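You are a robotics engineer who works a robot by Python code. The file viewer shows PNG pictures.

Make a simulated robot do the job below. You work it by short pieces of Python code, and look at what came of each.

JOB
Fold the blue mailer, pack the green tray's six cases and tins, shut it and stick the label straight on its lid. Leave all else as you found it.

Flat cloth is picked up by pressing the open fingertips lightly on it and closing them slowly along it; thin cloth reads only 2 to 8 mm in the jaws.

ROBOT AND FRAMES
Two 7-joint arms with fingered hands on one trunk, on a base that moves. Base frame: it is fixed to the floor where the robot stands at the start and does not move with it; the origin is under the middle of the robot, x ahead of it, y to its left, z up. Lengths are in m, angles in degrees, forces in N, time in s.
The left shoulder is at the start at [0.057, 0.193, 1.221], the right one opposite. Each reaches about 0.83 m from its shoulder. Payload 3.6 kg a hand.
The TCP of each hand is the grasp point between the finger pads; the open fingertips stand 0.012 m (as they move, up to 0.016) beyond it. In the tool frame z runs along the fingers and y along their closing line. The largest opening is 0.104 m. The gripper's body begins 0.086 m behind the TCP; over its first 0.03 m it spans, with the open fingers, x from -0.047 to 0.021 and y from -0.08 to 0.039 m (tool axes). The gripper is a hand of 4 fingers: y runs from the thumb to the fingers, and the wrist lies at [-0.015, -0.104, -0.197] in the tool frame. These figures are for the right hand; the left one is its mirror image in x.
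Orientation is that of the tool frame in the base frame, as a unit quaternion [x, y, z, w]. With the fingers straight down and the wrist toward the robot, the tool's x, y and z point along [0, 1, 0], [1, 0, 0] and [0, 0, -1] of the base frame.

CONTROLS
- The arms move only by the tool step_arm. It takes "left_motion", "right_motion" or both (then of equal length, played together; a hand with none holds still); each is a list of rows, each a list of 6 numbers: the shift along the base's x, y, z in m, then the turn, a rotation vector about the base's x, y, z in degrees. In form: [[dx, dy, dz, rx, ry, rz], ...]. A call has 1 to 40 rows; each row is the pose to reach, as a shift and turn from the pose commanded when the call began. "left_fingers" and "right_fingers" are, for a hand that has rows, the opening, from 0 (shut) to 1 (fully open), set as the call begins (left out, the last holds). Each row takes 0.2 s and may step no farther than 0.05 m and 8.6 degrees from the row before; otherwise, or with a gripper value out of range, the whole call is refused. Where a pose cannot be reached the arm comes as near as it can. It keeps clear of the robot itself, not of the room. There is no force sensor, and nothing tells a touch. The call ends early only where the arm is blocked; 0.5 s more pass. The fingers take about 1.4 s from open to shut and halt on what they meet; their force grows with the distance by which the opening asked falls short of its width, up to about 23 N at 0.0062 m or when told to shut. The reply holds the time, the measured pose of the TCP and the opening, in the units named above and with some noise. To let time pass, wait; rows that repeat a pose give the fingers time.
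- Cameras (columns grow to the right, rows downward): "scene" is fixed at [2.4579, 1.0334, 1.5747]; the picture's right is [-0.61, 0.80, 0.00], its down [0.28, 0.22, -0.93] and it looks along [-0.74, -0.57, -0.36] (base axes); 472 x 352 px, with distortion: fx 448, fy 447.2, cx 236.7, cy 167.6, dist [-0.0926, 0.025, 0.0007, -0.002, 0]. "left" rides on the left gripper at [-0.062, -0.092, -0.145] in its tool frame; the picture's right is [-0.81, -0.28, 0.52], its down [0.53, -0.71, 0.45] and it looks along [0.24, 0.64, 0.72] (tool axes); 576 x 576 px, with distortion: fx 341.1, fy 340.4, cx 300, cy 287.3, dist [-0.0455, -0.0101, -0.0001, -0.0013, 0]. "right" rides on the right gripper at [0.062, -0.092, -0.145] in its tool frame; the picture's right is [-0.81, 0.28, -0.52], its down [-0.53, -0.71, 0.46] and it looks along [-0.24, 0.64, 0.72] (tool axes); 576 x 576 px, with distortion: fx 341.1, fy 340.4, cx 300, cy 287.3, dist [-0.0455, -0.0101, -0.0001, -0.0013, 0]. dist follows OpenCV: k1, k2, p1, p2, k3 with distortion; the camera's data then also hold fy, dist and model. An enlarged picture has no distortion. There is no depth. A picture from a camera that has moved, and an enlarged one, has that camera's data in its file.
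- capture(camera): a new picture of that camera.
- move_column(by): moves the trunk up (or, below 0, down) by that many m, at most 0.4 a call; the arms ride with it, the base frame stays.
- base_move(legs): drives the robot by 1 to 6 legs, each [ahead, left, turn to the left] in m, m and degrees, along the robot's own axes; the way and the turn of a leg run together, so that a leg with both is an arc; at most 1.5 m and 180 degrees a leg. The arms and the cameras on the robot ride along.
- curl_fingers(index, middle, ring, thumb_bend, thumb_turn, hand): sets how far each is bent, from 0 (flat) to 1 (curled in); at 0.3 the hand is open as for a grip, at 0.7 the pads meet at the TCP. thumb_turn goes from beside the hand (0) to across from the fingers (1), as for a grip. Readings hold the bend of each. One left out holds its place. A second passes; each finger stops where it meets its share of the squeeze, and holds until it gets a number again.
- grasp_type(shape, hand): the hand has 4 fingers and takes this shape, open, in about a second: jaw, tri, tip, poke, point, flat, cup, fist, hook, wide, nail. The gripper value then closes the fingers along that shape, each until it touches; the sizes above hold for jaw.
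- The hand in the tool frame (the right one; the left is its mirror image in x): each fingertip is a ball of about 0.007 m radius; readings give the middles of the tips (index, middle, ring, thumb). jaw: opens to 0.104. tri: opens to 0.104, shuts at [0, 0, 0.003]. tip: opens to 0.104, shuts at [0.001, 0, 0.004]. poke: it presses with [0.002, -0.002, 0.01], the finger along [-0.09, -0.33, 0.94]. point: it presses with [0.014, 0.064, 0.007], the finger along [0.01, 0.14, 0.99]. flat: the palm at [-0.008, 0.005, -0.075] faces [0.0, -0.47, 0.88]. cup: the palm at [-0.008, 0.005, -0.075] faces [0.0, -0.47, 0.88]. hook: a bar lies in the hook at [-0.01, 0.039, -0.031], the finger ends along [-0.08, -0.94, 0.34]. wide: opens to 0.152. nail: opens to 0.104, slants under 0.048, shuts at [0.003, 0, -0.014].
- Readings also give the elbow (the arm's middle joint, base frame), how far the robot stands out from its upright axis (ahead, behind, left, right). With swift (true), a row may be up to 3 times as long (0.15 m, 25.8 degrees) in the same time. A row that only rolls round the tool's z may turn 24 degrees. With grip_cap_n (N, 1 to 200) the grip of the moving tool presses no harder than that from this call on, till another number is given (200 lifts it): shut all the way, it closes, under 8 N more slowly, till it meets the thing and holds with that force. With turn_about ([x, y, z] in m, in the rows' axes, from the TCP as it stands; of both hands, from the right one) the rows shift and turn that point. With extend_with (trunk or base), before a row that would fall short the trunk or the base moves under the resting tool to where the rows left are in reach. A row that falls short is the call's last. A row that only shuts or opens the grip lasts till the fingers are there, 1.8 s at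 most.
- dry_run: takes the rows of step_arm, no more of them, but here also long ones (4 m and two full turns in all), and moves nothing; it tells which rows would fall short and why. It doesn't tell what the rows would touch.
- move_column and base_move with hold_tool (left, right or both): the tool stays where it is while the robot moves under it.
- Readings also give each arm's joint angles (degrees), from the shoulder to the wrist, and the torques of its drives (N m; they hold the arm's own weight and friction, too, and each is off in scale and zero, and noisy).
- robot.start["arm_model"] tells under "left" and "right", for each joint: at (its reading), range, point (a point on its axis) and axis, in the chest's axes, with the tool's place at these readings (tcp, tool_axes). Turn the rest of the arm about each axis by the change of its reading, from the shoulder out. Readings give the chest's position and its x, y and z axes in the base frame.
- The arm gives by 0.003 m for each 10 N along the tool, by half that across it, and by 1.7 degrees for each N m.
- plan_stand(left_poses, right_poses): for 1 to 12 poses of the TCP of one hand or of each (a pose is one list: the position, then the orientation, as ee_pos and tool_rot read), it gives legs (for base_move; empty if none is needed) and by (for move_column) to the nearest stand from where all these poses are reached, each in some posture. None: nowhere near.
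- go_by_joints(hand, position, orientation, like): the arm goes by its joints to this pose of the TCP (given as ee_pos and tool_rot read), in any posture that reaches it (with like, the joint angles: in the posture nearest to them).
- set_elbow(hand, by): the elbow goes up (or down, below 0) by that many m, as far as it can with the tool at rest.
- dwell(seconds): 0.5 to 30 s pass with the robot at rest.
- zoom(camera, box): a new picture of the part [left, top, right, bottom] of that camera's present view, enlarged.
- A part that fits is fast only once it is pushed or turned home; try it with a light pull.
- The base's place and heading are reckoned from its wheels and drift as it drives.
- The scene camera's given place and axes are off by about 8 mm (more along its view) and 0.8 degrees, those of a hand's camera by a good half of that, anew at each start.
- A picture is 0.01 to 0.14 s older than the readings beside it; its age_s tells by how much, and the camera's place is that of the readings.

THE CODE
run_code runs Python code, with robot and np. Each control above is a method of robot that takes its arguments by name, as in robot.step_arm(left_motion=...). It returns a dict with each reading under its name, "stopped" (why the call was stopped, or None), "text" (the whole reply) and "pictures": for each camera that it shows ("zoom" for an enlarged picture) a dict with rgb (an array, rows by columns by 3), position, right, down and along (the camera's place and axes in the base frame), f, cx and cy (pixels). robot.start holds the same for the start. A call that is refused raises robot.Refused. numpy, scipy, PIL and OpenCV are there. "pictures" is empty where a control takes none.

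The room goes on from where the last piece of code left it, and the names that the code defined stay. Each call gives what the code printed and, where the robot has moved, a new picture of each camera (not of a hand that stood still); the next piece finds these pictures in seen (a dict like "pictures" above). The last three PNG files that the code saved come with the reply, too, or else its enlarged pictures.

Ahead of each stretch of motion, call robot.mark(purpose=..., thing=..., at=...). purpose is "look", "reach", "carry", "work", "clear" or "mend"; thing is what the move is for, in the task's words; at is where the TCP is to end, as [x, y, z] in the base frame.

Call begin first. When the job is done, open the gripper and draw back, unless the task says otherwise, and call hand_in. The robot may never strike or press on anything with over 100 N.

Request:
begin()

```text
The code runs in /workdir/runs/start0.
time: 0.0
left_ee_pos: [0.4644, 0.1259, 0.9327]
left_tool_rot: [0.707, 0.707, 0.0, 0.0]
left_opening: 0.1036
left_shape: jaw
left_bend: [0.3, 0.3, 0.3, 0.3, 0.97]
left_fingertips: [[-0.0061, 0.0577, 0.003], [0.0112, 0.0585, 0.0033], [0.0277, 0.0597, 0.0], [-0.0003, -0.0594, 0.0021]]
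left_joint angles: [40.3, 10.8, -17.7, 126.7, 3.8, -104.5, 21.3]
left_joint torques: [8.87, 0.53, 2.07, 4.58, -0.27, 0.62, 0.04]
left_elbow: [0.1727, 0.241, 0.9353]
right_ee_pos: [0.3911, -0.1528, 0.9374]
right_tool_rot: [0.707, 0.707, 0.0, 0.0]
right_opening: 0.1037
right_shape: jaw
right_bend: [0.3, 0.3, 0.3, 0.3, 0.97]
right_fingertips: [[0.0063, 0.0592, 0.0036], [-0.0105, 0.0591, 0.0031], [-0.0289, 0.0591, -0.0002], [-0.0009, -0.0588, 0.0018]]
right_joint angles: [28.0, 10.5, -11.2, 143.0, 3.0, -109.4, 16.0]
right_joint torques: [7.81, 0.66, 1.16, 4.62, -0.26, 0.74, 0.01]
right_elbow: [0.1125, -0.2437, 0.9163]
trunk travel left (down, up): [-0.45, 0.086]
robot x, y, heading: [0.0017, -0.0026, -0.1]
stands out: [0.542, 0.26, 0.303, 0.302]
chest position: [0.0387, -0.0011, 1.2293]
chest axes: [[0.9193, 0.0, -0.3935], [0.0, 1.0, 0.0], [0.3935, 0.0, 0.9193]]
at 0 s; pictures: scene, right, left
```

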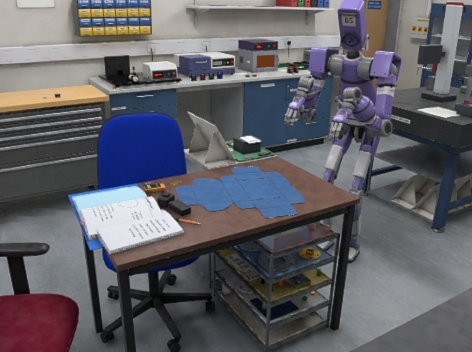

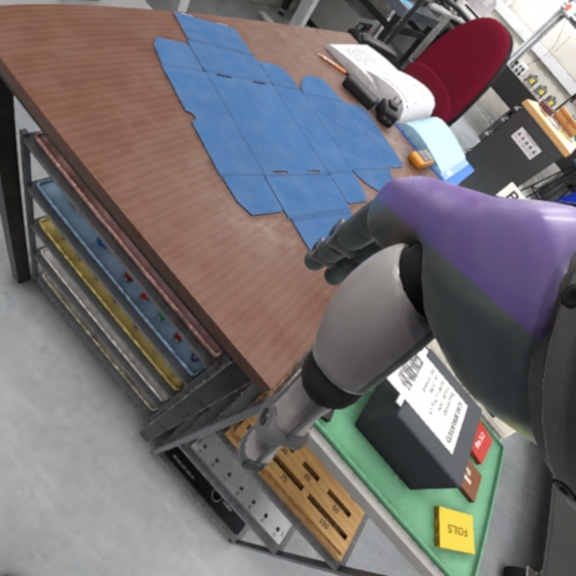

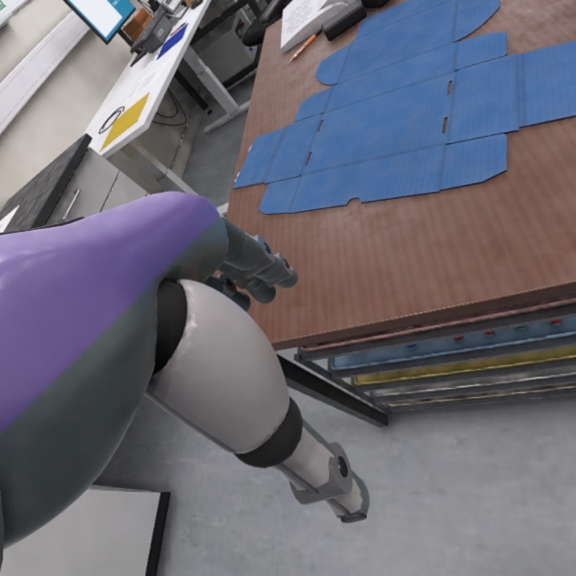

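```python
import numpy as np, cv2, json
from PIL import Image
print(robot.start.keys())
print(robot.start['text'])
print(robot.start['arm_model'])
for k,p in robot.start['pictures'].items():
    print(k,{a:b for a,b in p.items() if a!='rgb'})
r=robot.zoom(camera='scene',box=[160,100,320,230])
Image.fromarray(r['pictures']['zoom']['rgb']).save('z1.png')
print({a:b for a,b in r['pictures']['zoom'].items() if a!='rgb'}, r['pictures']['zoom']['rgb'].shape)
r=robot.zoom(camera='scene',box=[210,115,290,175])
Image.fromarray(r['pictures']['zoom']['rgb']).save('z2.png')
r=robot.zoom(camera='right',box=[300,320,540,576])
Image.fromarray(r['pictures']['zoom']['rgb']).save('z3.png')
```

```text
dict_keys(['stopped', 'text', 'time', 'left_ee_pos', 'left_tool_rot', 'left_opening', 'left_shape', 'left_bend', 'left_fingertips', 'left_joint angles', 'left_joint torques', 'left_elbow', 'right_ee_pos', 'right_tool_rot', 'right_opening', 'right_shape', 'right_bend', 'right_fingertips', 'right_joint angles', 'right_joint torques', 'right_elbow', 'trunk travel left (down, up)', 'robot x, y, heading', 'stands out', 'chest position', 'chest axes', 'pictures', 'arm_model'])
time: 0.0
left_ee_pos: [0.4644, 0.1259, 0.9327]
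left_tool_rot: [0.707, 0.707, 0.0, 0.0]
left_opening: 0.1036
left_shape: jaw
left_bend: [0.3, 0.3, 0.3, 0.3, 0.97]
left_fingertips: [[-0.0061, 0.0577, 0.003], [0.0112, 0.0585, 0.0033], [0.0277, 0.0597, 0.0], [-0.0003, -0.0594, 0.0021]]
left_joint angles: [40.3, 10.8, -17.7, 126.7, 3.8, -104.5, 21.3]
left_joint torques: [8.87, 0.53, 2.07, 4.58, -0.27, 0.62, 0.04]
left_elbow: [0.1727, 0.241, 0.9353]
right_ee_pos: [0.3911, -0.1528, 0.9374]
right_tool_rot: [0.707, 0.707, 0.0, 0.0]
right_opening: 0.1037
right_shape: jaw
right_bend: [0.3, 0.3, 0.3, 0.3, 0.97]
right_fingertips: [[0.0063, 0.0592, 0.0036], [-0.0105, 0.0591, 0.0031], [-0.0289, 0.0591, -0.0002], [-0.0009, -0.0588, 0.0018]]
right_joint angles: [28.0, 10.5, -11.2, 143.0, 3.0, -109.4, 16.0]
right_joint torques: [7.81, 0.66, 1.16, 4.62, -0.26, 0.74, 0.01]
right_elbow: [0.1125, -0.2437, 0.9163]
trunk travel left (down, up): [-0.45, 0.086]
robot x, y, heading: [0.0017, -0.0026, -0.1]
stands out: [0.542, 0.26, 0.303, 0.302]
chest position: [0.0387, -0.0011, 1.2293]
chest axes: [[0.9193, 0.0, -0.3935], [0.0, 1.0, 0.0], [0.3935, 0.0, 0.9193]]
{'left': {'at': [40.26, 10.76, -17.74, 126.73, 3.77, -104.47, 21.26], 'range': [[-66.0, 170.0], [-23.0, 147.0], [-147.0, 147.0], [2.0, 144.0], [-164.0, 164.0], [-115.0, 115.0], [-172.0, 172.0]], 'point': [[0.02, 0.1246, 0.0], [0.02, 0.1926, 0.0], [0.0794, 0.2101, -0.0702], [0.2404, 0.2421, -0.2172], [0.2899, 0.2089, -0.1412], [0.3354, 0.14, 0.0364], [0.3831, 0.14, 0.009]], 'axis': [[0.0, -1.0, 0.0], [0.7631, 0.0, 0.6463], [-0.6349, -0.1867, 0.7497], [-0.1175, -0.9357, -0.3326], [-0.2323, 0.3516, -0.9069], [-0.1807, -0.9318, -0.3149], [-0.8673, 0.0, 0.4977]], 'slides': [False, False, False, False, False, False, False], 'tcp': [0.509, 0.1251, -0.1039], 'tool_axes': [[0.0003, 1.0, 0.0005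], [0.9195, -0.0004, 0.3931], [0.3931, 0.0004, -0.9195]]}, 'right': {'at': [28.04, 10.54, -11.18, 142.95, 2.97, -109.4, 16.05], 'range': [[-66.0, 170.0], [-23.0, 147.0], [-147.0, 147.0], [2.0, 144.0], [-164.0, 164.0], [-115.0, 115.0], [-172.0, 172.0]], 'point': [[0.02, -0.1246, 0.0], [0.02, -0.1926, 0.0], [0.0633, -0.2097, -0.0812], [0.1899, -0.2441, -0.2582], [0.2336, -0.2188, -0.1757], [0.2655, -0.1678, 0.0106], [0.3132, -0.1678, -0.0167]], 'axis': [[0.0, -1.0, 0.0], [-0.8826, 0.0, -0.4701], [0.4622, -0.1828, -0.8677], [0.0868, -0.9645, 0.2494], [0.1628, 0.2608, 0.9516], [0.1375, -0.961, 0.2398], [0.8675, 0.0, -0.4974]], 'slides': [False, False, False, False, False, False, False], 'tcp': [0.4391, -0.1528, -0.1296], 'tool_axes': [[0.0, 1.0, 0.0], [0.9193, 0.0, 0.3934], [0.3934, 0.0, -0.9193]]}}
scene {'position': array([2.4579, 1.0334, 1.5747]), 'right': array([-0.6062,  0.7953,  0.    ]), 'down': array([ 0.2843,  0.2166, -0.934 ]), 'along': array([-0.7428, -0.5661, -0.3574]), 'f': 448.0, 'cx': 236.7, 'cy': 167.6, 'fy': 447.2, 'dist': array([-0.0926,  0.025 ,  0.0007, -0.002 ,  0.    ]), 'model': 'radial', 'age_s': 0.041}
right {'position': array([ 0.3007, -0.0898,  1.0822]), 'right': array([ 0.2763, -0.8098,  0.5176]), 'down': array([-0.7123, -0.5342, -0.4554]), 'along': array([ 0.6452, -0.2428, -0.7244]), 'f': 341.1, 'cx': 300.0, 'cy': 287.3, 'fy': 340.4, 'dist': array([-0.0455, -0.0101, -0.0001, -0.0013,  0.    ]), 'model': 'radial', 'age_s': 0.03}
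left {'position': array([0.3749, 0.0614, 1.0793]), 'right': array([-0.2753, -0.8108, -0.5166]), 'down': array([-0.7133,  0.5326, -0.4556]), 'along': array([ 0.6445,  0.2431, -0.7249]), 'f': 341.1, 'cx': 300.0, 'cy': 287.3, 'fy': 340.4, 'dist': array([-0.0455, -0.0101, -0.0001, -0.0013,  0.    ]), 'model': 'radial', 'age_s': 0.045}
{'position': array([2.4579, 1.0334, 1.5747]), 'right': array([-0.6062,  0.7953,  0.    ]), 'down': array([ 0.2843,  0.2166, -0.934 ]), 'along': array([-0.7428, -0.5661, -0.3574]), 'f': 1199.9, 'cx': 226.6, 'cy': 182.5, 'age_s': 0.041} (351, 472, 3)
at 0 s; pictures: z1.png, z2.png, z3.png
```

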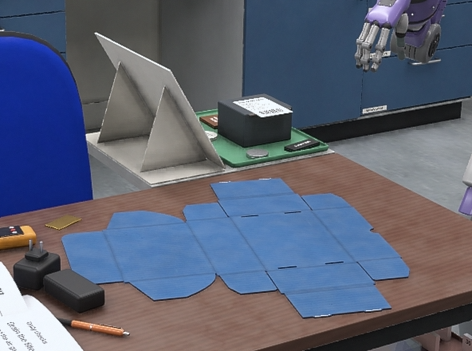

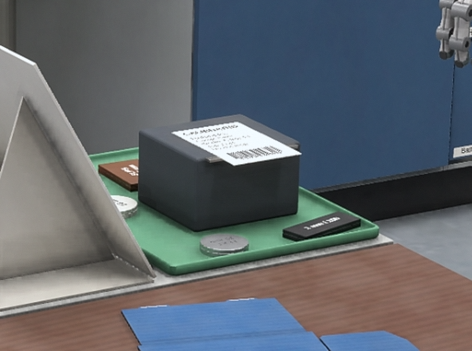

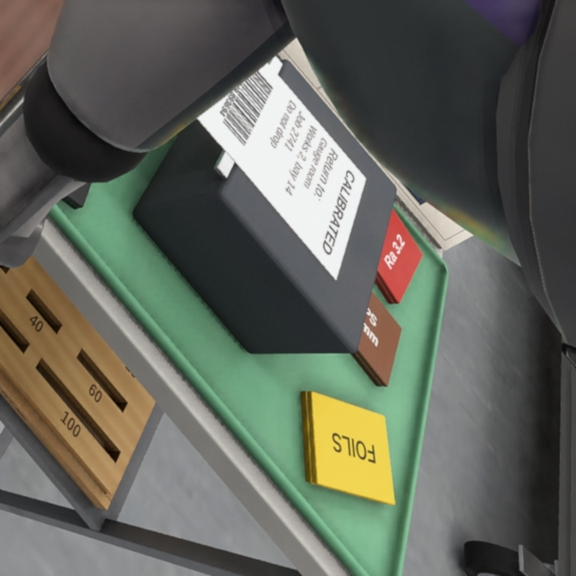

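```python
def Z(cam,box,name=None):
    r=robot.zoom(camera=cam,box=list(box))
    p=r['pictures']['zoom']
    if name: Image.fromarray(p['rgb']).save(name)
    return p
P={}
P['l1']=Z('left',[220,0,576,300],'z1.png')
P['r1']=Z('right',[140,0,420,280],'z2.png')
P['s1']=Z('scene',[165,155,310,225],'z3.png')
for k in P: print(k,{a:b for a,b in P[k].items() if a!='rgb'},P[k]['rgb'].shape)
```

```text
l1 {'position': array([0.3749, 0.0614, 1.0793]), 'right': array([-0.2753, -0.8108, -0.5166]), 'down': array([-0.7133,  0.5326, -0.4556]), 'along': array([ 0.6445,  0.2431, -0.7249]), 'f': 497.4, 'cx': 121.5, 'cy': 503.1, 'age_s': 0.045} (576, 576, 3)
r1 {'position': array([ 0.3007, -0.0898,  1.0822]), 'right': array([ 0.2763, -0.8098,  0.5176]), 'down': array([-0.7123, -0.5342, -0.4554]), 'along': array([ 0.6452, -0.2428, -0.7244]), 'f': 659.1, 'cx': 328.7, 'cy': 590.0, 'age_s': 0.03} (576, 576, 3)
s1 {'position': array([2.4579, 1.0334, 1.5747]), 'right': array([-0.6062,  0.7953,  0.    ]), 'down': array([ 0.2843,  0.2166, -0.934 ]), 'along': array([-0.7428, -0.5661, -0.3574]), 'f': 1453.0, 'cx': 233.0, 'cy': 102.2, 'age_s': 0.041} (351, 472, 3)
at 0 s; pictures: z1.png, z2.png, z3.png
```

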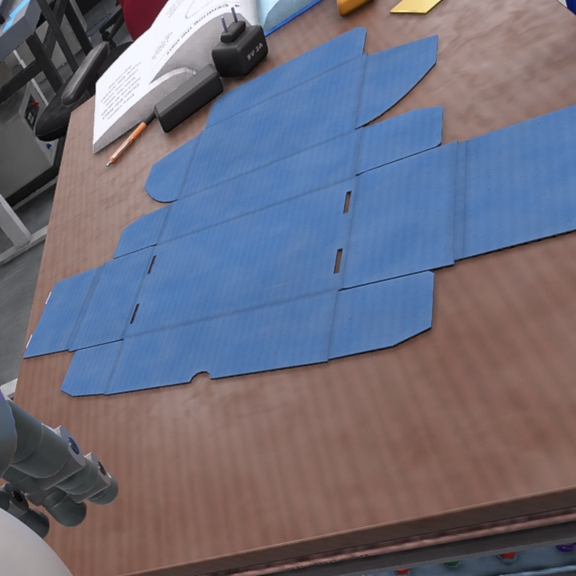

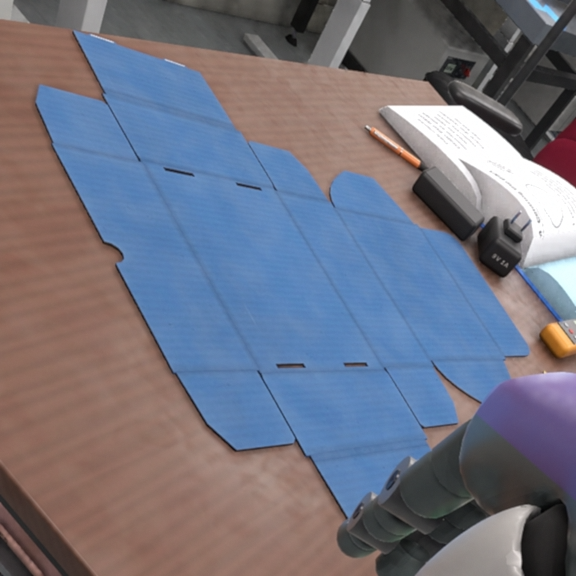

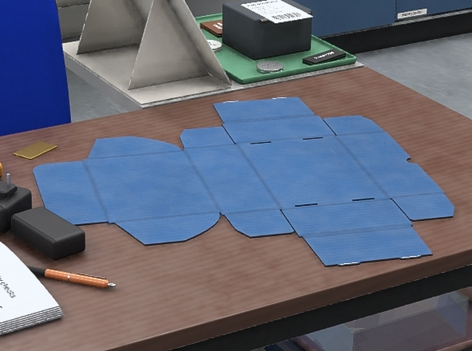

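```python
def ray(p,u,v):
    fy=p.get('fy',p['f'])
    if 'dist' in p and p['dist'] is not None:
        K=np.array([[p['f'],0,p['cx']],[0,fy,p['cy']],[0,0,1]])
        x,y=cv2.undistortPoints(np.array([[[u,v]]],float),K,np.array(p['dist'],float))[0,0]
    else:
        x=(u-p['cx'])/p['f']; y=(v-p['cy'])/fy
    d=x*np.array(p['right'])+y*np.array(p['down'])+np.array(p['along'])
    return np.array(p['position'],float), d/np.linalg.norm(d)
def proj(p,X):
    X=np.atleast_2d(X)-np.array(p['position'])
    x=X@p['right']; y=X@p['down']; z=X@p['along']
    x=x/z;y=y/z
    if 'dist' in p:
        k1,k2,p1,p2,k3=p['dist']; r2=x*x+y*y
        f=1+k1*r2+k2*r2**2+k3*r2**3
        x,y=x*f+2*p1*x*y+p2*(r2+2*x*x), y*f+p1*(r2+2*y*y)+2*p2*x*y
    return np.stack([p['f']*x+p['cx'],p.get('fy',p['f'])*y+p['cy']],-1)
def onz(p,u,v,z):
    o,d=ray(p,u,v); return o+d*(z-o[2])/d[2]
def tri(*obs):
    A=np.zeros((3,3));b=np.zeros(3);R=[]
    for p,u,v in obs:
        o,d=ray(p,u,v);M=np.eye(3)-np.outer(d,d);A+=M;b+=M@o;R.append((o,M))
    X=np.linalg.solve(A,b)
    return X,[round(float(np.linalg.norm(M@(X-o))),4) for o,M in R]
np.set_printoptions(precision=4,suppress=True,linewidth=150)
l,r_,s=P['l1'],P['r1'],P['s1']
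pts={'slotRn':((338,261),(291,365.5),(312.5,138.3)),
'slotRf':((347.5,202),(355.5,364.5),(261,142)),
'slotLn':((134,314),(179,171.5),(363.5,199)),
'slotLf':((151.5,264.5),(248.5,186),(306,205)),
'notch':((201,373),(123,254),(406,159.5))}
for k,(a,b,c) in pts.items():
    print(k,tri((l,*a),(r_,*b)),tri((l,*a),(r_,*b),(s,*c)))
```

```text
slotRn (array([ 0.7473, -0.0964,  0.772 ]), [0.003, 0.003]) (array([ 0.7772, -0.1008,  0.7471]), [0.0075, 0.0071, 0.0057])
slotRf (array([ 0.8059, -0.1415,  0.7723]), [0.0023, 0.0023]) (array([ 0.8394, -0.1496,  0.7484]), [0.0069, 0.0065, 0.0043])
slotLn (array([0.8914, 0.0718, 0.7626]), [0.0037, 0.0037]) (array([0.9173, 0.0778, 0.746 ]), [0.0054, 0.006, 0.0051])
slotLf (array([0.9488, 0.0245, 0.7647]), [0.003, 0.003]) (array([0.9808, 0.0279, 0.7465]), [0.0054, 0.0055, 0.0043])
notch (array([0.7423, 0.0478, 0.7638]), [0.0046, 0.0046]) (array([0.7633, 0.0529, 0.7455]), [0.0061, 0.0071, 0.0048])
at 0 s; pictures: none, as the robot has not moved
```

```python
def ortho(p,z,x0,x1,y0,y1,res=0.001,grid=0.05):
    # image: up = +x, left = +y
    xs=np.arange(x1,x0,-res); ys=np.arange(y1,y0,-res)
    X,Y=np.meshgrid(xs,ys,indexing='ij')
    W=np.stack([X.ravel(),Y.ravel(),np.full(X.size,z)],-1)
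    uv=proj(p,W).astype(np.float32)
    bad=((W-p['position'])@p['along'])<=0.01
    uv[bad]=-1
    im=cv2.remap(np.ascontiguousarray(p['rgb']),uv[:,0].reshape(X.shape),uv[:,1].reshape(X.shape),cv2.INTER_CUBIC)
    if grid:
        for x in np.arange(np.ceil(x0/grid)*grid,x1,grid):
            r=int(round((x1-x)/res)); 
            for y in np.arange(np.ceil(y0/grid)*grid,y1,grid):
                c=int(round((y1-y)/res)); cv2.drawMarker(im,(c,r),(255,255,0),cv2.MARKER_CROSS,5,1)
            cv2.putText(im,'%.2f'%x,(2,r+4),cv2.FONT_HERSHEY_SIMPLEX,0.35,(255,255,255),1)
        for y in np.arange(np.ceil(y0/grid)*grid,y1,grid):
            c=int(round((y1-y)/res)); cv2.putText(im,'%.2f'%y,(c-14,10),cv2.FONT_HERSHEY_SIMPLEX,0.35,(255,255,255),1)
    return im
def save(im,n): Image.fromarray(im).save(n)
S0=robot.start['pictures']
P['s2']=Z('scene',[100,100,370,300])
save(ortho(P['s2'],0.75,0.3,1.6,-0.8,0.6,0.0016,0.1),'o1.png')
save(ortho(S0['right'],0.75,0.2,1.4,-0.8,0.5,0.0016,0.1),'o2.png')
save(ortho(S0['left'],0.75,0.3,1.4,-0.6,0.6,0.0016,0.1),'o3.png')
```

```text
at 0 s; pictures: o1.png, o2.png, o3.png
```

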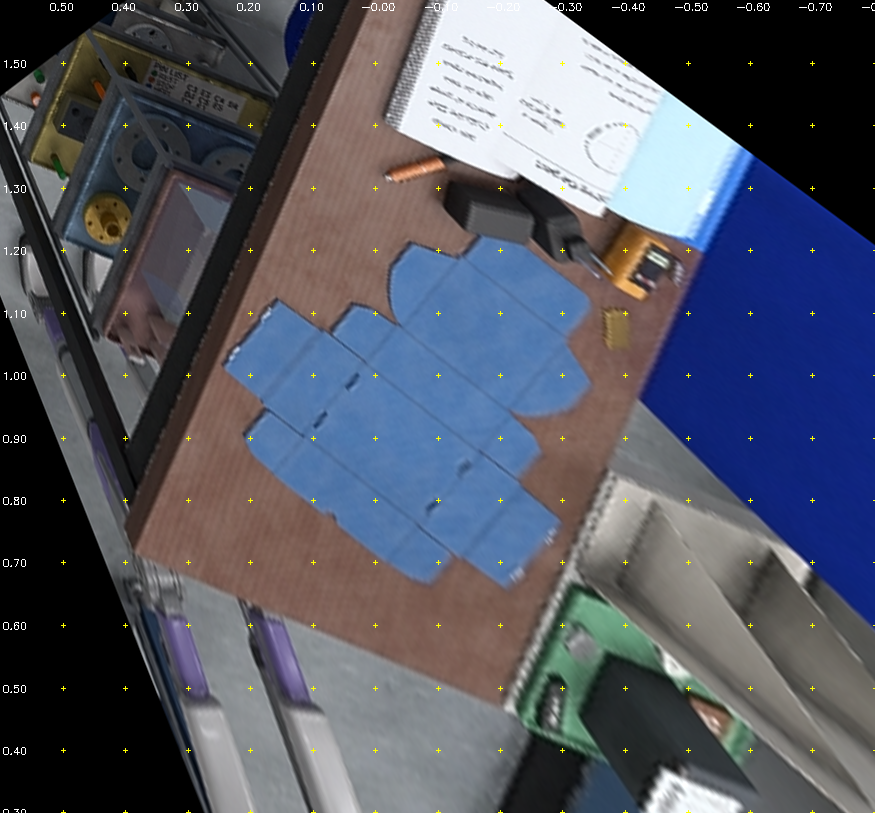

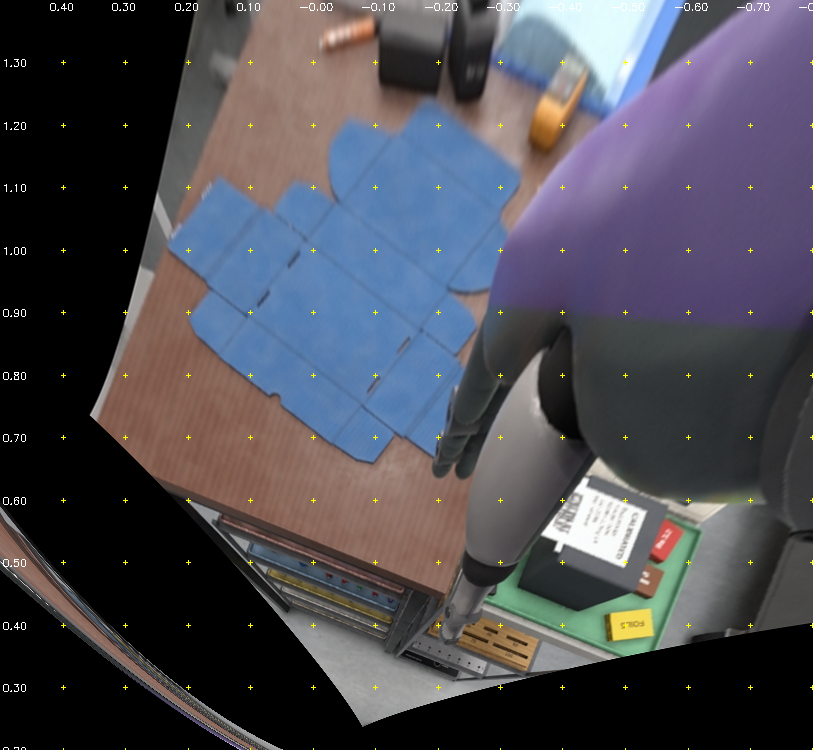

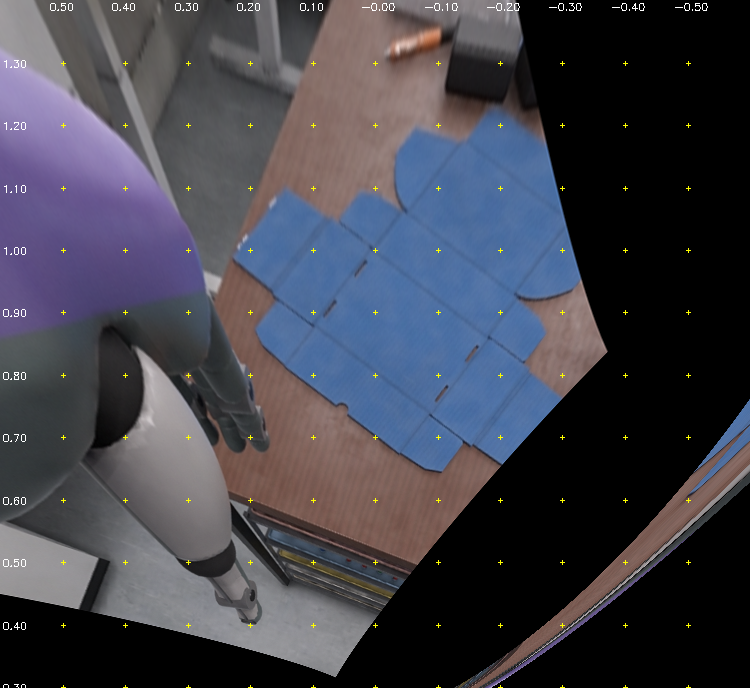

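```python
Z('scene',[250,0,472,260],'z1.png')
Z('scene',[170,90,290,180],'z2.png')
Z('scene',[270,60,380,145],'z3.png')
```

```text
at 0 s; pictures: z1.png, z2.png, z3.png
```

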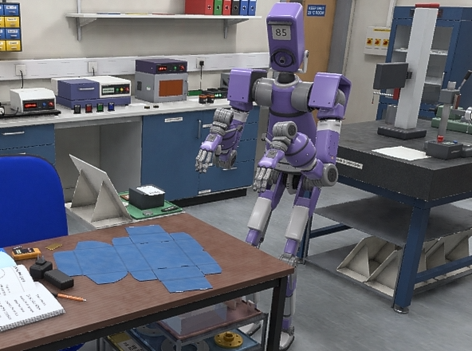

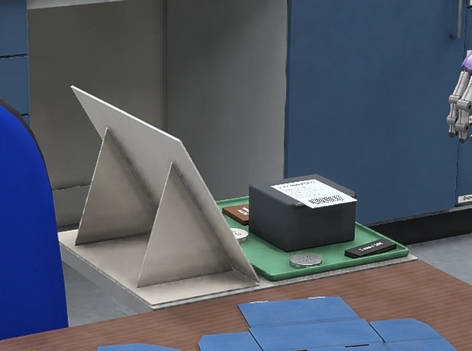

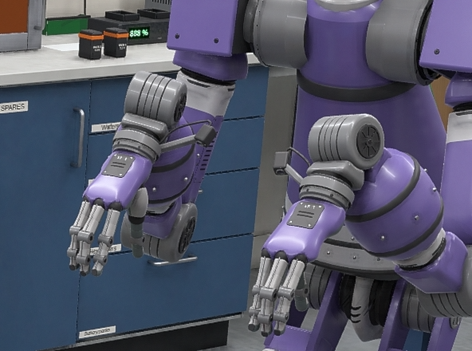

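```python
def tiles(cam,box,size):
    out=[]
    x0,y0,x1,y1=box
    W,H=(472,352) if cam=='scene' else (576,576)
    sx=size; sy=size*H/W
    nx=int(np.ceil((x1-x0)/(sx*0.9))); ny=int(np.ceil((y1-y0)/(sy*0.9)))
    for a in np.linspace(x0,max(x0,x1-sx),nx):
        for b in np.linspace(y0,max(y0,y1-sy),ny):
            out.append(Z(cam,[int(a),int(b),int(a+sx),int(b+sy)]))
    return out
def orthoF(ps,O,ang,z,u0,u1,v0,v1,res=0.0006,grid=0.05):
    # frame at O(xy), heading ang; up=+u, left=+v
    if isinstance(ps,dict): ps=[ps]
    c,s=np.cos(np.radians(ang)),np.sin(np.radians(ang))
    us=np.arange(u1,u0,-res); vs=np.arange(v1,v0,-res)
    U,V=np.meshgrid(us,vs,indexing='ij')
    W=np.stack([O[0]+c*U.ravel()-s*V.ravel(),O[1]+s*U.ravel()+c*V.ravel(),np.full(U.size,z)],-1)
    im=np.zeros(U.shape+(3,),np.uint8); best=np.zeros(U.shape)
    for p in ps:
        uv=proj(p,W).astype(np.float32); h,w=p['rgb'].shape[:2]
        m=np.minimum(np.minimum(uv[:,0],w-1-uv[:,0]),np.minimum(uv[:,1],h-1-uv[:,1]))
        d=(W-p['position']); dz=d@p['along']
        m[dz<=0.01]=-1
        m[dz/np.linalg.norm(d,axis=1)<0.5]=-1
        m=m.reshape(U.shape)
        t=cv2.remap(np.ascontiguousarray(p['rgb']),uv[:,0].reshape(U.shape),uv[:,1].reshape(U.shape),cv2.INTER_CUBIC)
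        k=m>best; im[k]=t[k]; best[k]=m[k]
    if grid:
        for x in np.arange(np.ceil(u0/grid)*grid,u1,grid):
            r=int(round((u1-x)/res))
            for y in np.arange(np.ceil(v0/grid)*grid,v1,grid):
                cc=int(round((v1-y)/res)); cv2.drawMarker(im,(cc,r),(255,255,0),cv2.MARKER_CROSS,5,1)
            cv2.putText(im,'%.2f'%x,(2,r+4),cv2.FONT_HERSHEY_SIMPLEX,0.35,(255,255,255),1)
        for y in np.arange(np.ceil(v0/grid)*grid,v1,grid):
            cc=int(round((v1-y)/res)); cv2.putText(im,'%.2f'%y,(cc-14,10),cv2.FONT_HERSHEY_SIMPLEX,0.35,(255,255,255),1)
    return im
T0={'right':tiles('right',[145,0,410,260],110),'left':tiles('left',[225,0,576,225],110),'scene':tiles('scene',[168,158,310,225],79)}
for k in T0:
    save(orthoF(T0[k],(0.875,-0.035),-37.3,0.75,-0.2,0.45,-0.32,0.32,0.0006),'o_%s.png'%k)
```

```text
at 0 s; pictures: o_right.png, o_left.png, o_scene.png
```

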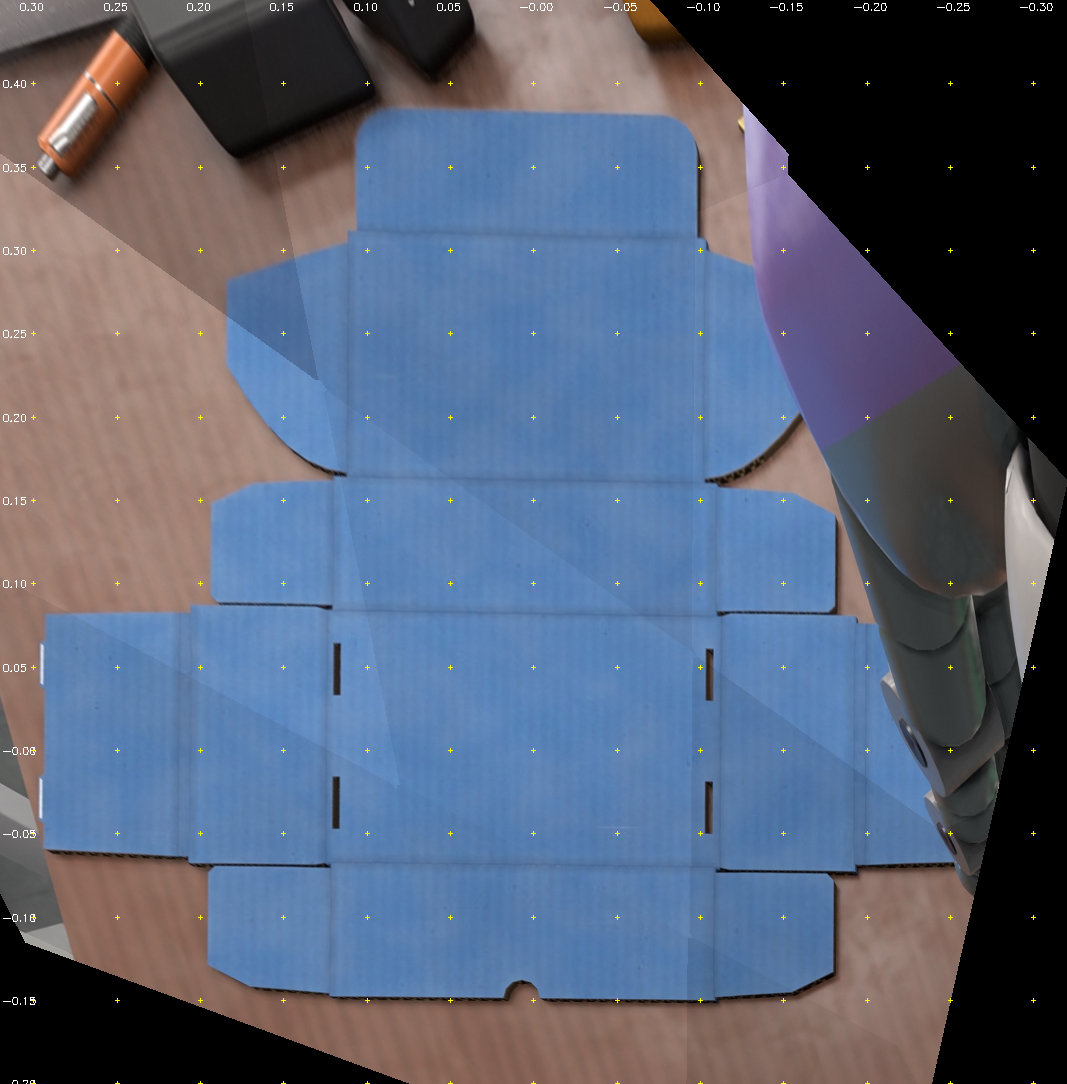

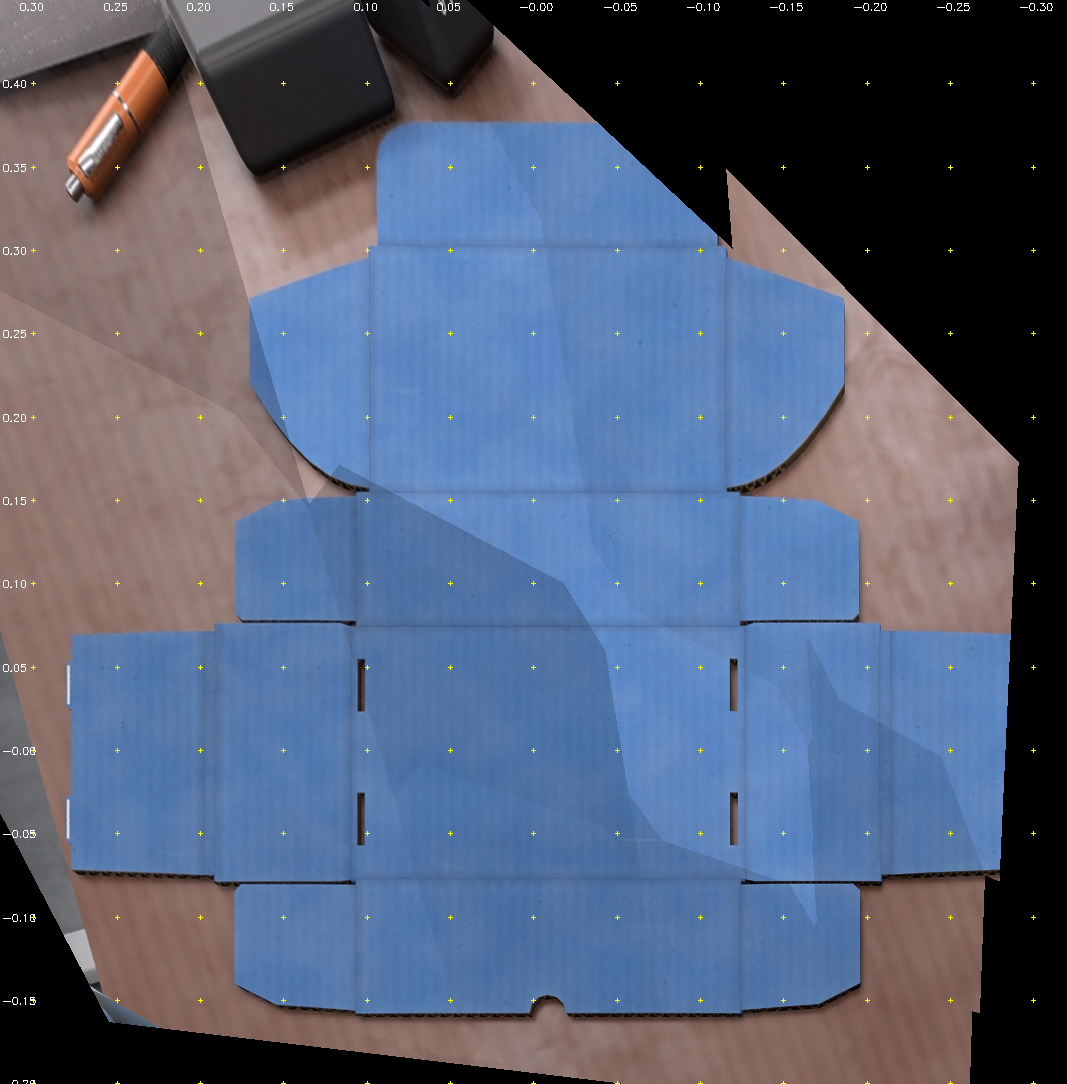

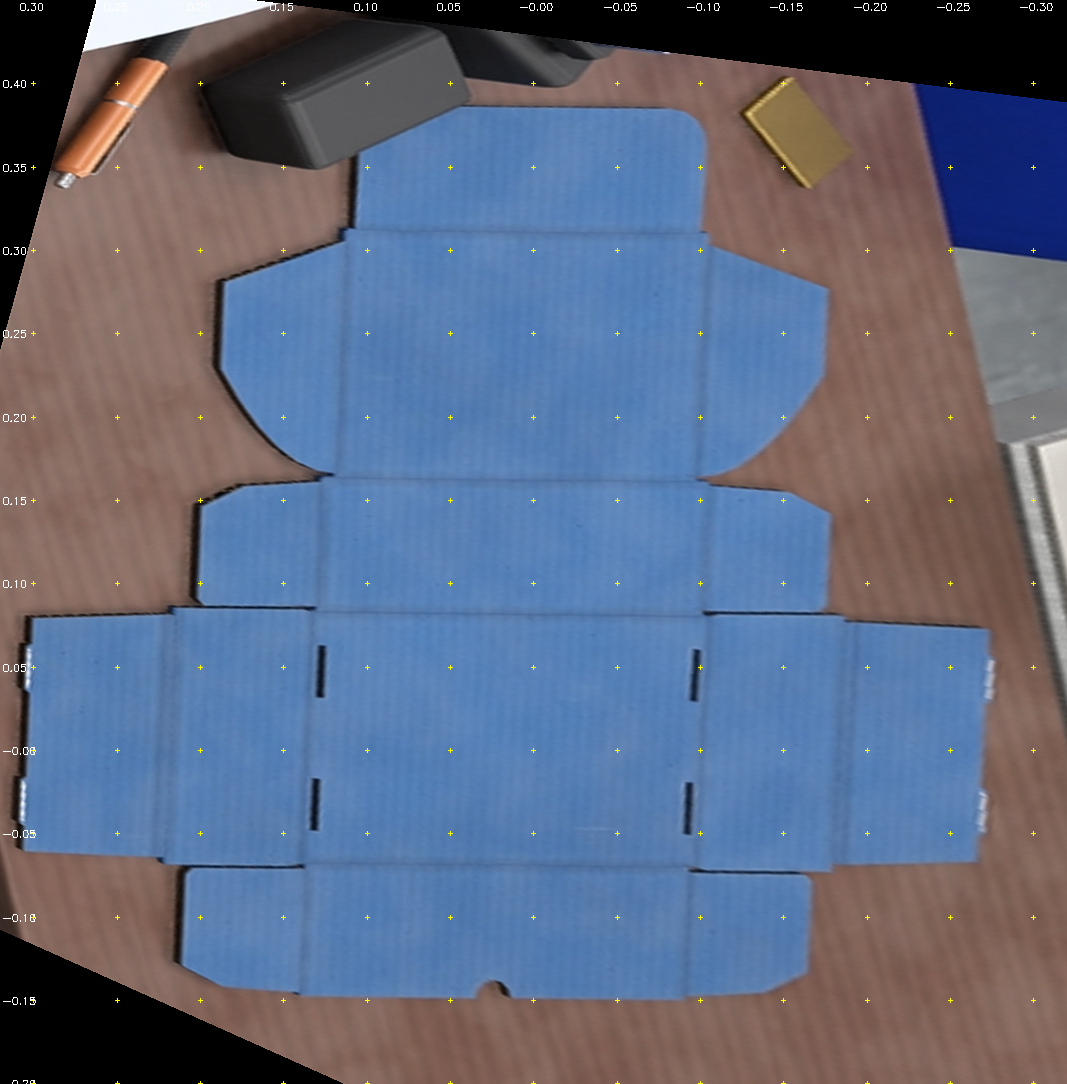

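```python
Z('left',[290,440,390,540],'z1.png')
Z('left',[205,225,305,325],'z2.png')
Z('left',[320,140,420,240],'z3.png')
```

```text
at 0 s; pictures: z1.png, z2.png, z3.png
```

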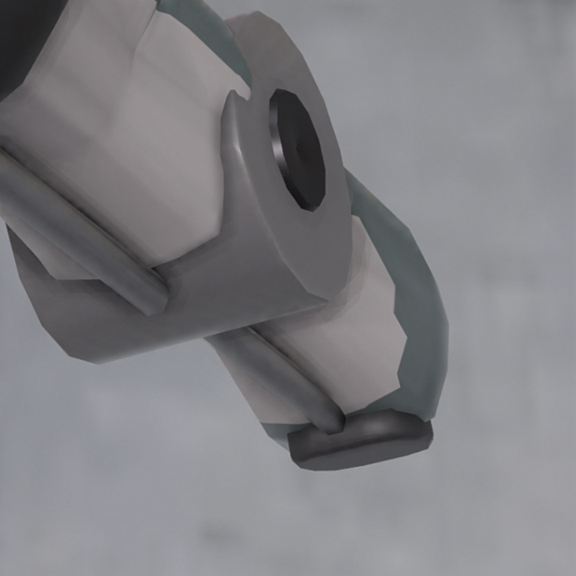

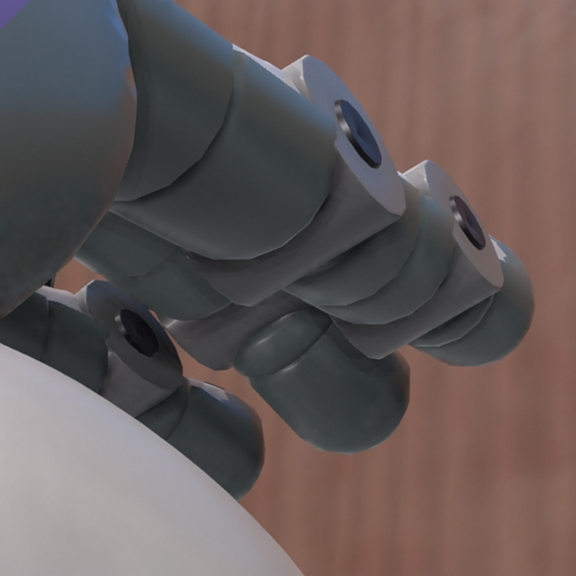

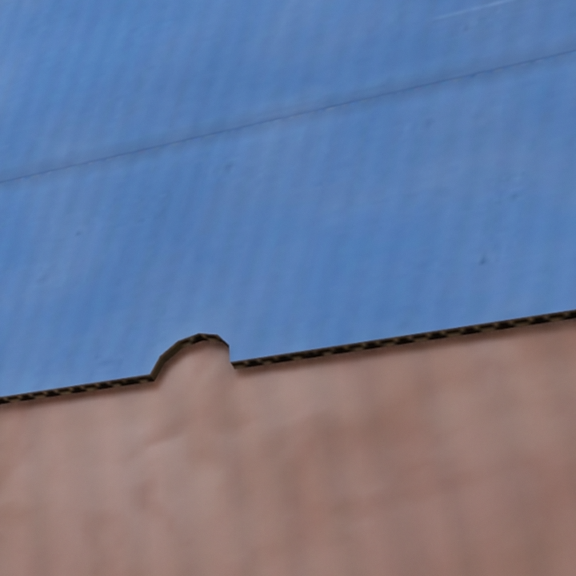

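```python
Z('right',[220,390,320,490],'z1.png')
Z('right',[285,195,385,295],'z2.png')
Z('left',[476,70,576,170],'z3.png')
import inspect
print([m for m in dir(robot) if not m.startswith('_')])
for m in ['step_arm','dry_run','plan_stand','go_by_joints','curl_fingers','grasp_type','base_move','move_column','mark','capture','set_elbow']:
    try: print(m,inspect.signature(getattr(robot,m)),getattr(robot,m).__doc__)
    except Exception as e: print(m,e)
```

```text
['Refused', 'start']
step_arm (**given) None
dry_run (**given) None
plan_stand (**given) None
go_by_joints (**given) None
curl_fingers (**given) None
grasp_type (**given) None
base_move (**given) None
move_column (**given) None
mark (**given) None
capture (**given) None
set_elbow (**given) None
at 0 s; pictures: z1.png, z2.png, z3.png
```

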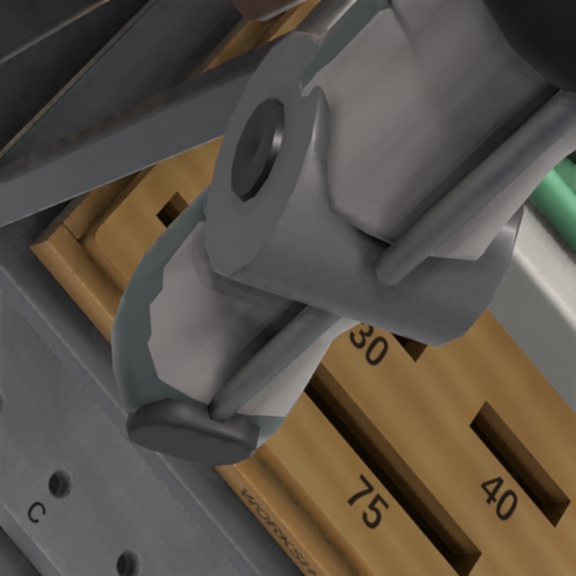

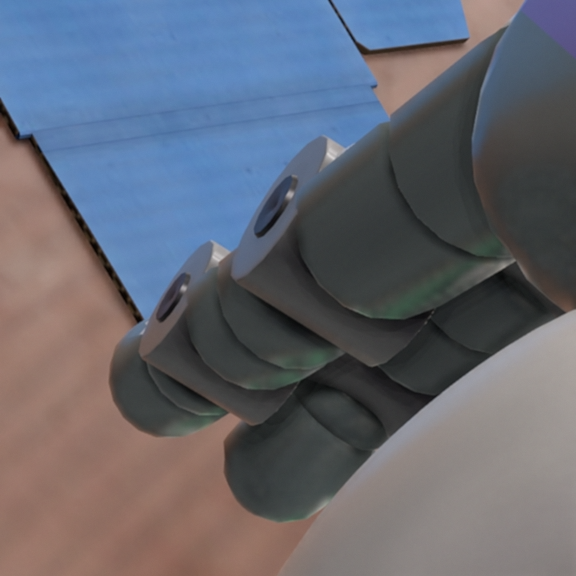

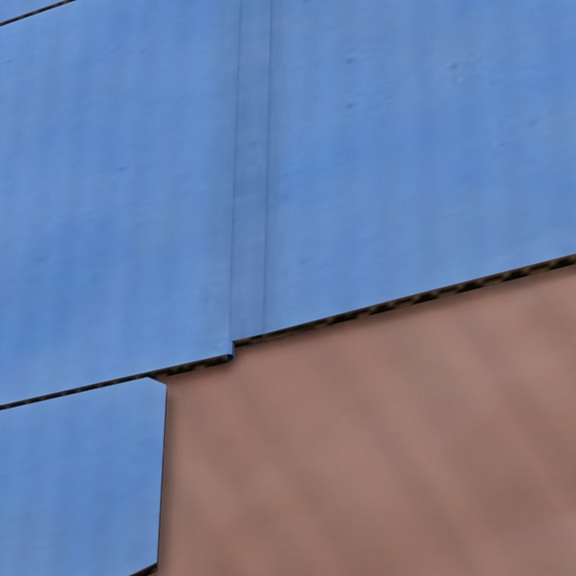

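```python
from scipy.spatial.transform import Rotation as Rot
from scipy.optimize import least_squares
def o2w(px,py,z=0.75,O=(0.875,-0.035),ang=-37.3,u1=0.45,v1=0.32,res=0.0006):
    u=u1-py*res; v=v1-px*res; c,s=np.cos(np.radians(ang)),np.sin(np.radians(ang))
    return np.array([O[0]+c*u-s*v,O[1]+s*u+c*v,z])
# features read from the mosaics (right, left, scene)
F={'sLf':((337,669),(361,685),(321,671)),'sLn':((336,803),(361,819),(315,804)),'sRf':((710,675),(734,685),(696,675)),'sRn':((709,807),(734,819),(689,808)),
'notch':((522,981),(548,996),(493,981)),'lidL':((348,231),(370,246),(345,229)),'lidR':((707,239),(727,249),(707,232)),
'flapL':((227,281),(250,297),(222,281)),'owLf':((191,605),(215,624),(174,607)),'owLn':((189,863),(215,882),(163,862)),'owRn':((857,871),(881,881),(831,871)),'owRf':((857,617),(880,624),(844,616)),
'iwLn':((45,850),(71,870),(23,850)),'iwLf':((45,615),(72,635),(32,617)),'earLn':((208,964),(235,984),(181,963)),'earRn':((834,972),(860,984),(807,972)),'earLf':((211,504),(236,521),(201,505)),'earRf':((836,515),(859,521),(831,514))}
cams=['right','left','scene']
def pert(p,d):
    q=dict(p); Rm=Rot.from_rotvec(d[3:]).as_matrix()
    q['position']=np.array(p['position'])+d[:3]
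    for k in('right','down','along'): q[k]=Rm@np.array(p[k])
    return q
obs={k:[proj(S0[c],o2w(*v[i]))[0] for i,c in enumerate(cams)] for k,v in F.items()}
keys=list(F)
def res(x):
    out=[]; zt=x[18]
    W=np.c_[x[19:].reshape(-1,2),np.full(len(keys),zt)]
    for i,c in enumerate(cams):
        d=x[6*i:6*i+6]; q=pert(S0[c],d)
        out.append(((proj(q,W)-np.array([obs[k][i] for k in keys]))/(0.4 if i<2 else 0.15)).ravel())
        out.append(d[:3]/(0.003 if i<2 else 0.006)); out.append(d[3:]/np.radians(0.3 if i<2 else 0.5))
    return np.concatenate(out)
x0=np.r_[np.zeros(18),0.75,np.array([o2w(*F[k][0])[:2] for k in keys]).ravel()]
sol=least_squares(res,x0); x=sol.x
print('cost',sol.cost,'z',x[18],'sd',np.sqrt(np.linalg.inv(sol.jac.T@sol.jac)[18,18]))
for i in range(3): print(cams[i],x[6*i:6*i+3],np.degrees(x[6*i+3:6*i+6]))
D0={c:x[6*i:6*i+6] for i,c in enumerate(cams)}
W0=dict(zip(keys,x[19:].reshape(-1,2)))
ctr=np.mean([W0[k] for k in['sLf','sLn','sRf','sRn']],0); vv=W0['owLf']+W0['owLn']-W0['owRf']-W0['owRn']; ang=np.degrees(np.arctan2(vv[1],vv[0]))-90
print(ctr,ang)
c,s=np.cos(np.radians(ang)),np.sin(np.radians(ang))
for k in keys: d=W0[k]-ctr; print(k,round(c*d[0]+s*d[1],4),round(-s*d[0]+c*d[1],4))
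C0={c:pert(S0[c],D0[c]) for c in cams}
print('table corners',onz(C0['scene'],359,197.5,0.748),onz(C0['right'],268,388,0.748),onz(C0['scene'],277,155,0.748),onz(C0['scene'],119,266,0.748))
Z('scene',[200,190,380,352],'z1.png')
Z('right',[0,100,400,500],'z2.png')
```

```text
cost 21.82017782051672 z 0.7482084941750096 sd 0.0028081076102834312
right [-0.0085 -0.0037  0.0028] [-0.3991  0.0443  0.1966]
left [ 0.0087  0.0042 -0.002 ] [-0.0793 -0.222  -0.0385]
scene [-0.0008 -0.0022 -0.0035] [0.6448 0.6614 0.5217]
[ 0.8816 -0.0381] -37.46813781948495
sLf 0.0405 0.1126
sLn -0.0408 0.1123
sRf 0.0408 -0.1124
sRn -0.0404 -0.1126
notch -0.1478 -0.0008
lidL 0.3083 0.1093
lidR 0.3087 -0.107
flapL 0.2761 0.1814
owLf 0.078 0.2013
owLn -0.0783 0.2007
owRn -0.078 -0.2016
owRf 0.0777 -0.2005
iwLn -0.0716 0.2867
iwLf 0.0708 0.2876
earLn -0.1398 0.188
earRn -0.14 -0.1889
earLf 0.1402 0.1891
earRf 0.14 -0.1877
table corners [0.6818 0.363  0.748 ] [ 0.4439 -0.2163  0.748 ] [ 0.434  -0.2365  0.748 ] [ 1.7036 -0.0245  0.748 ]
at 0 s; pictures: z1.png, z2.png
```

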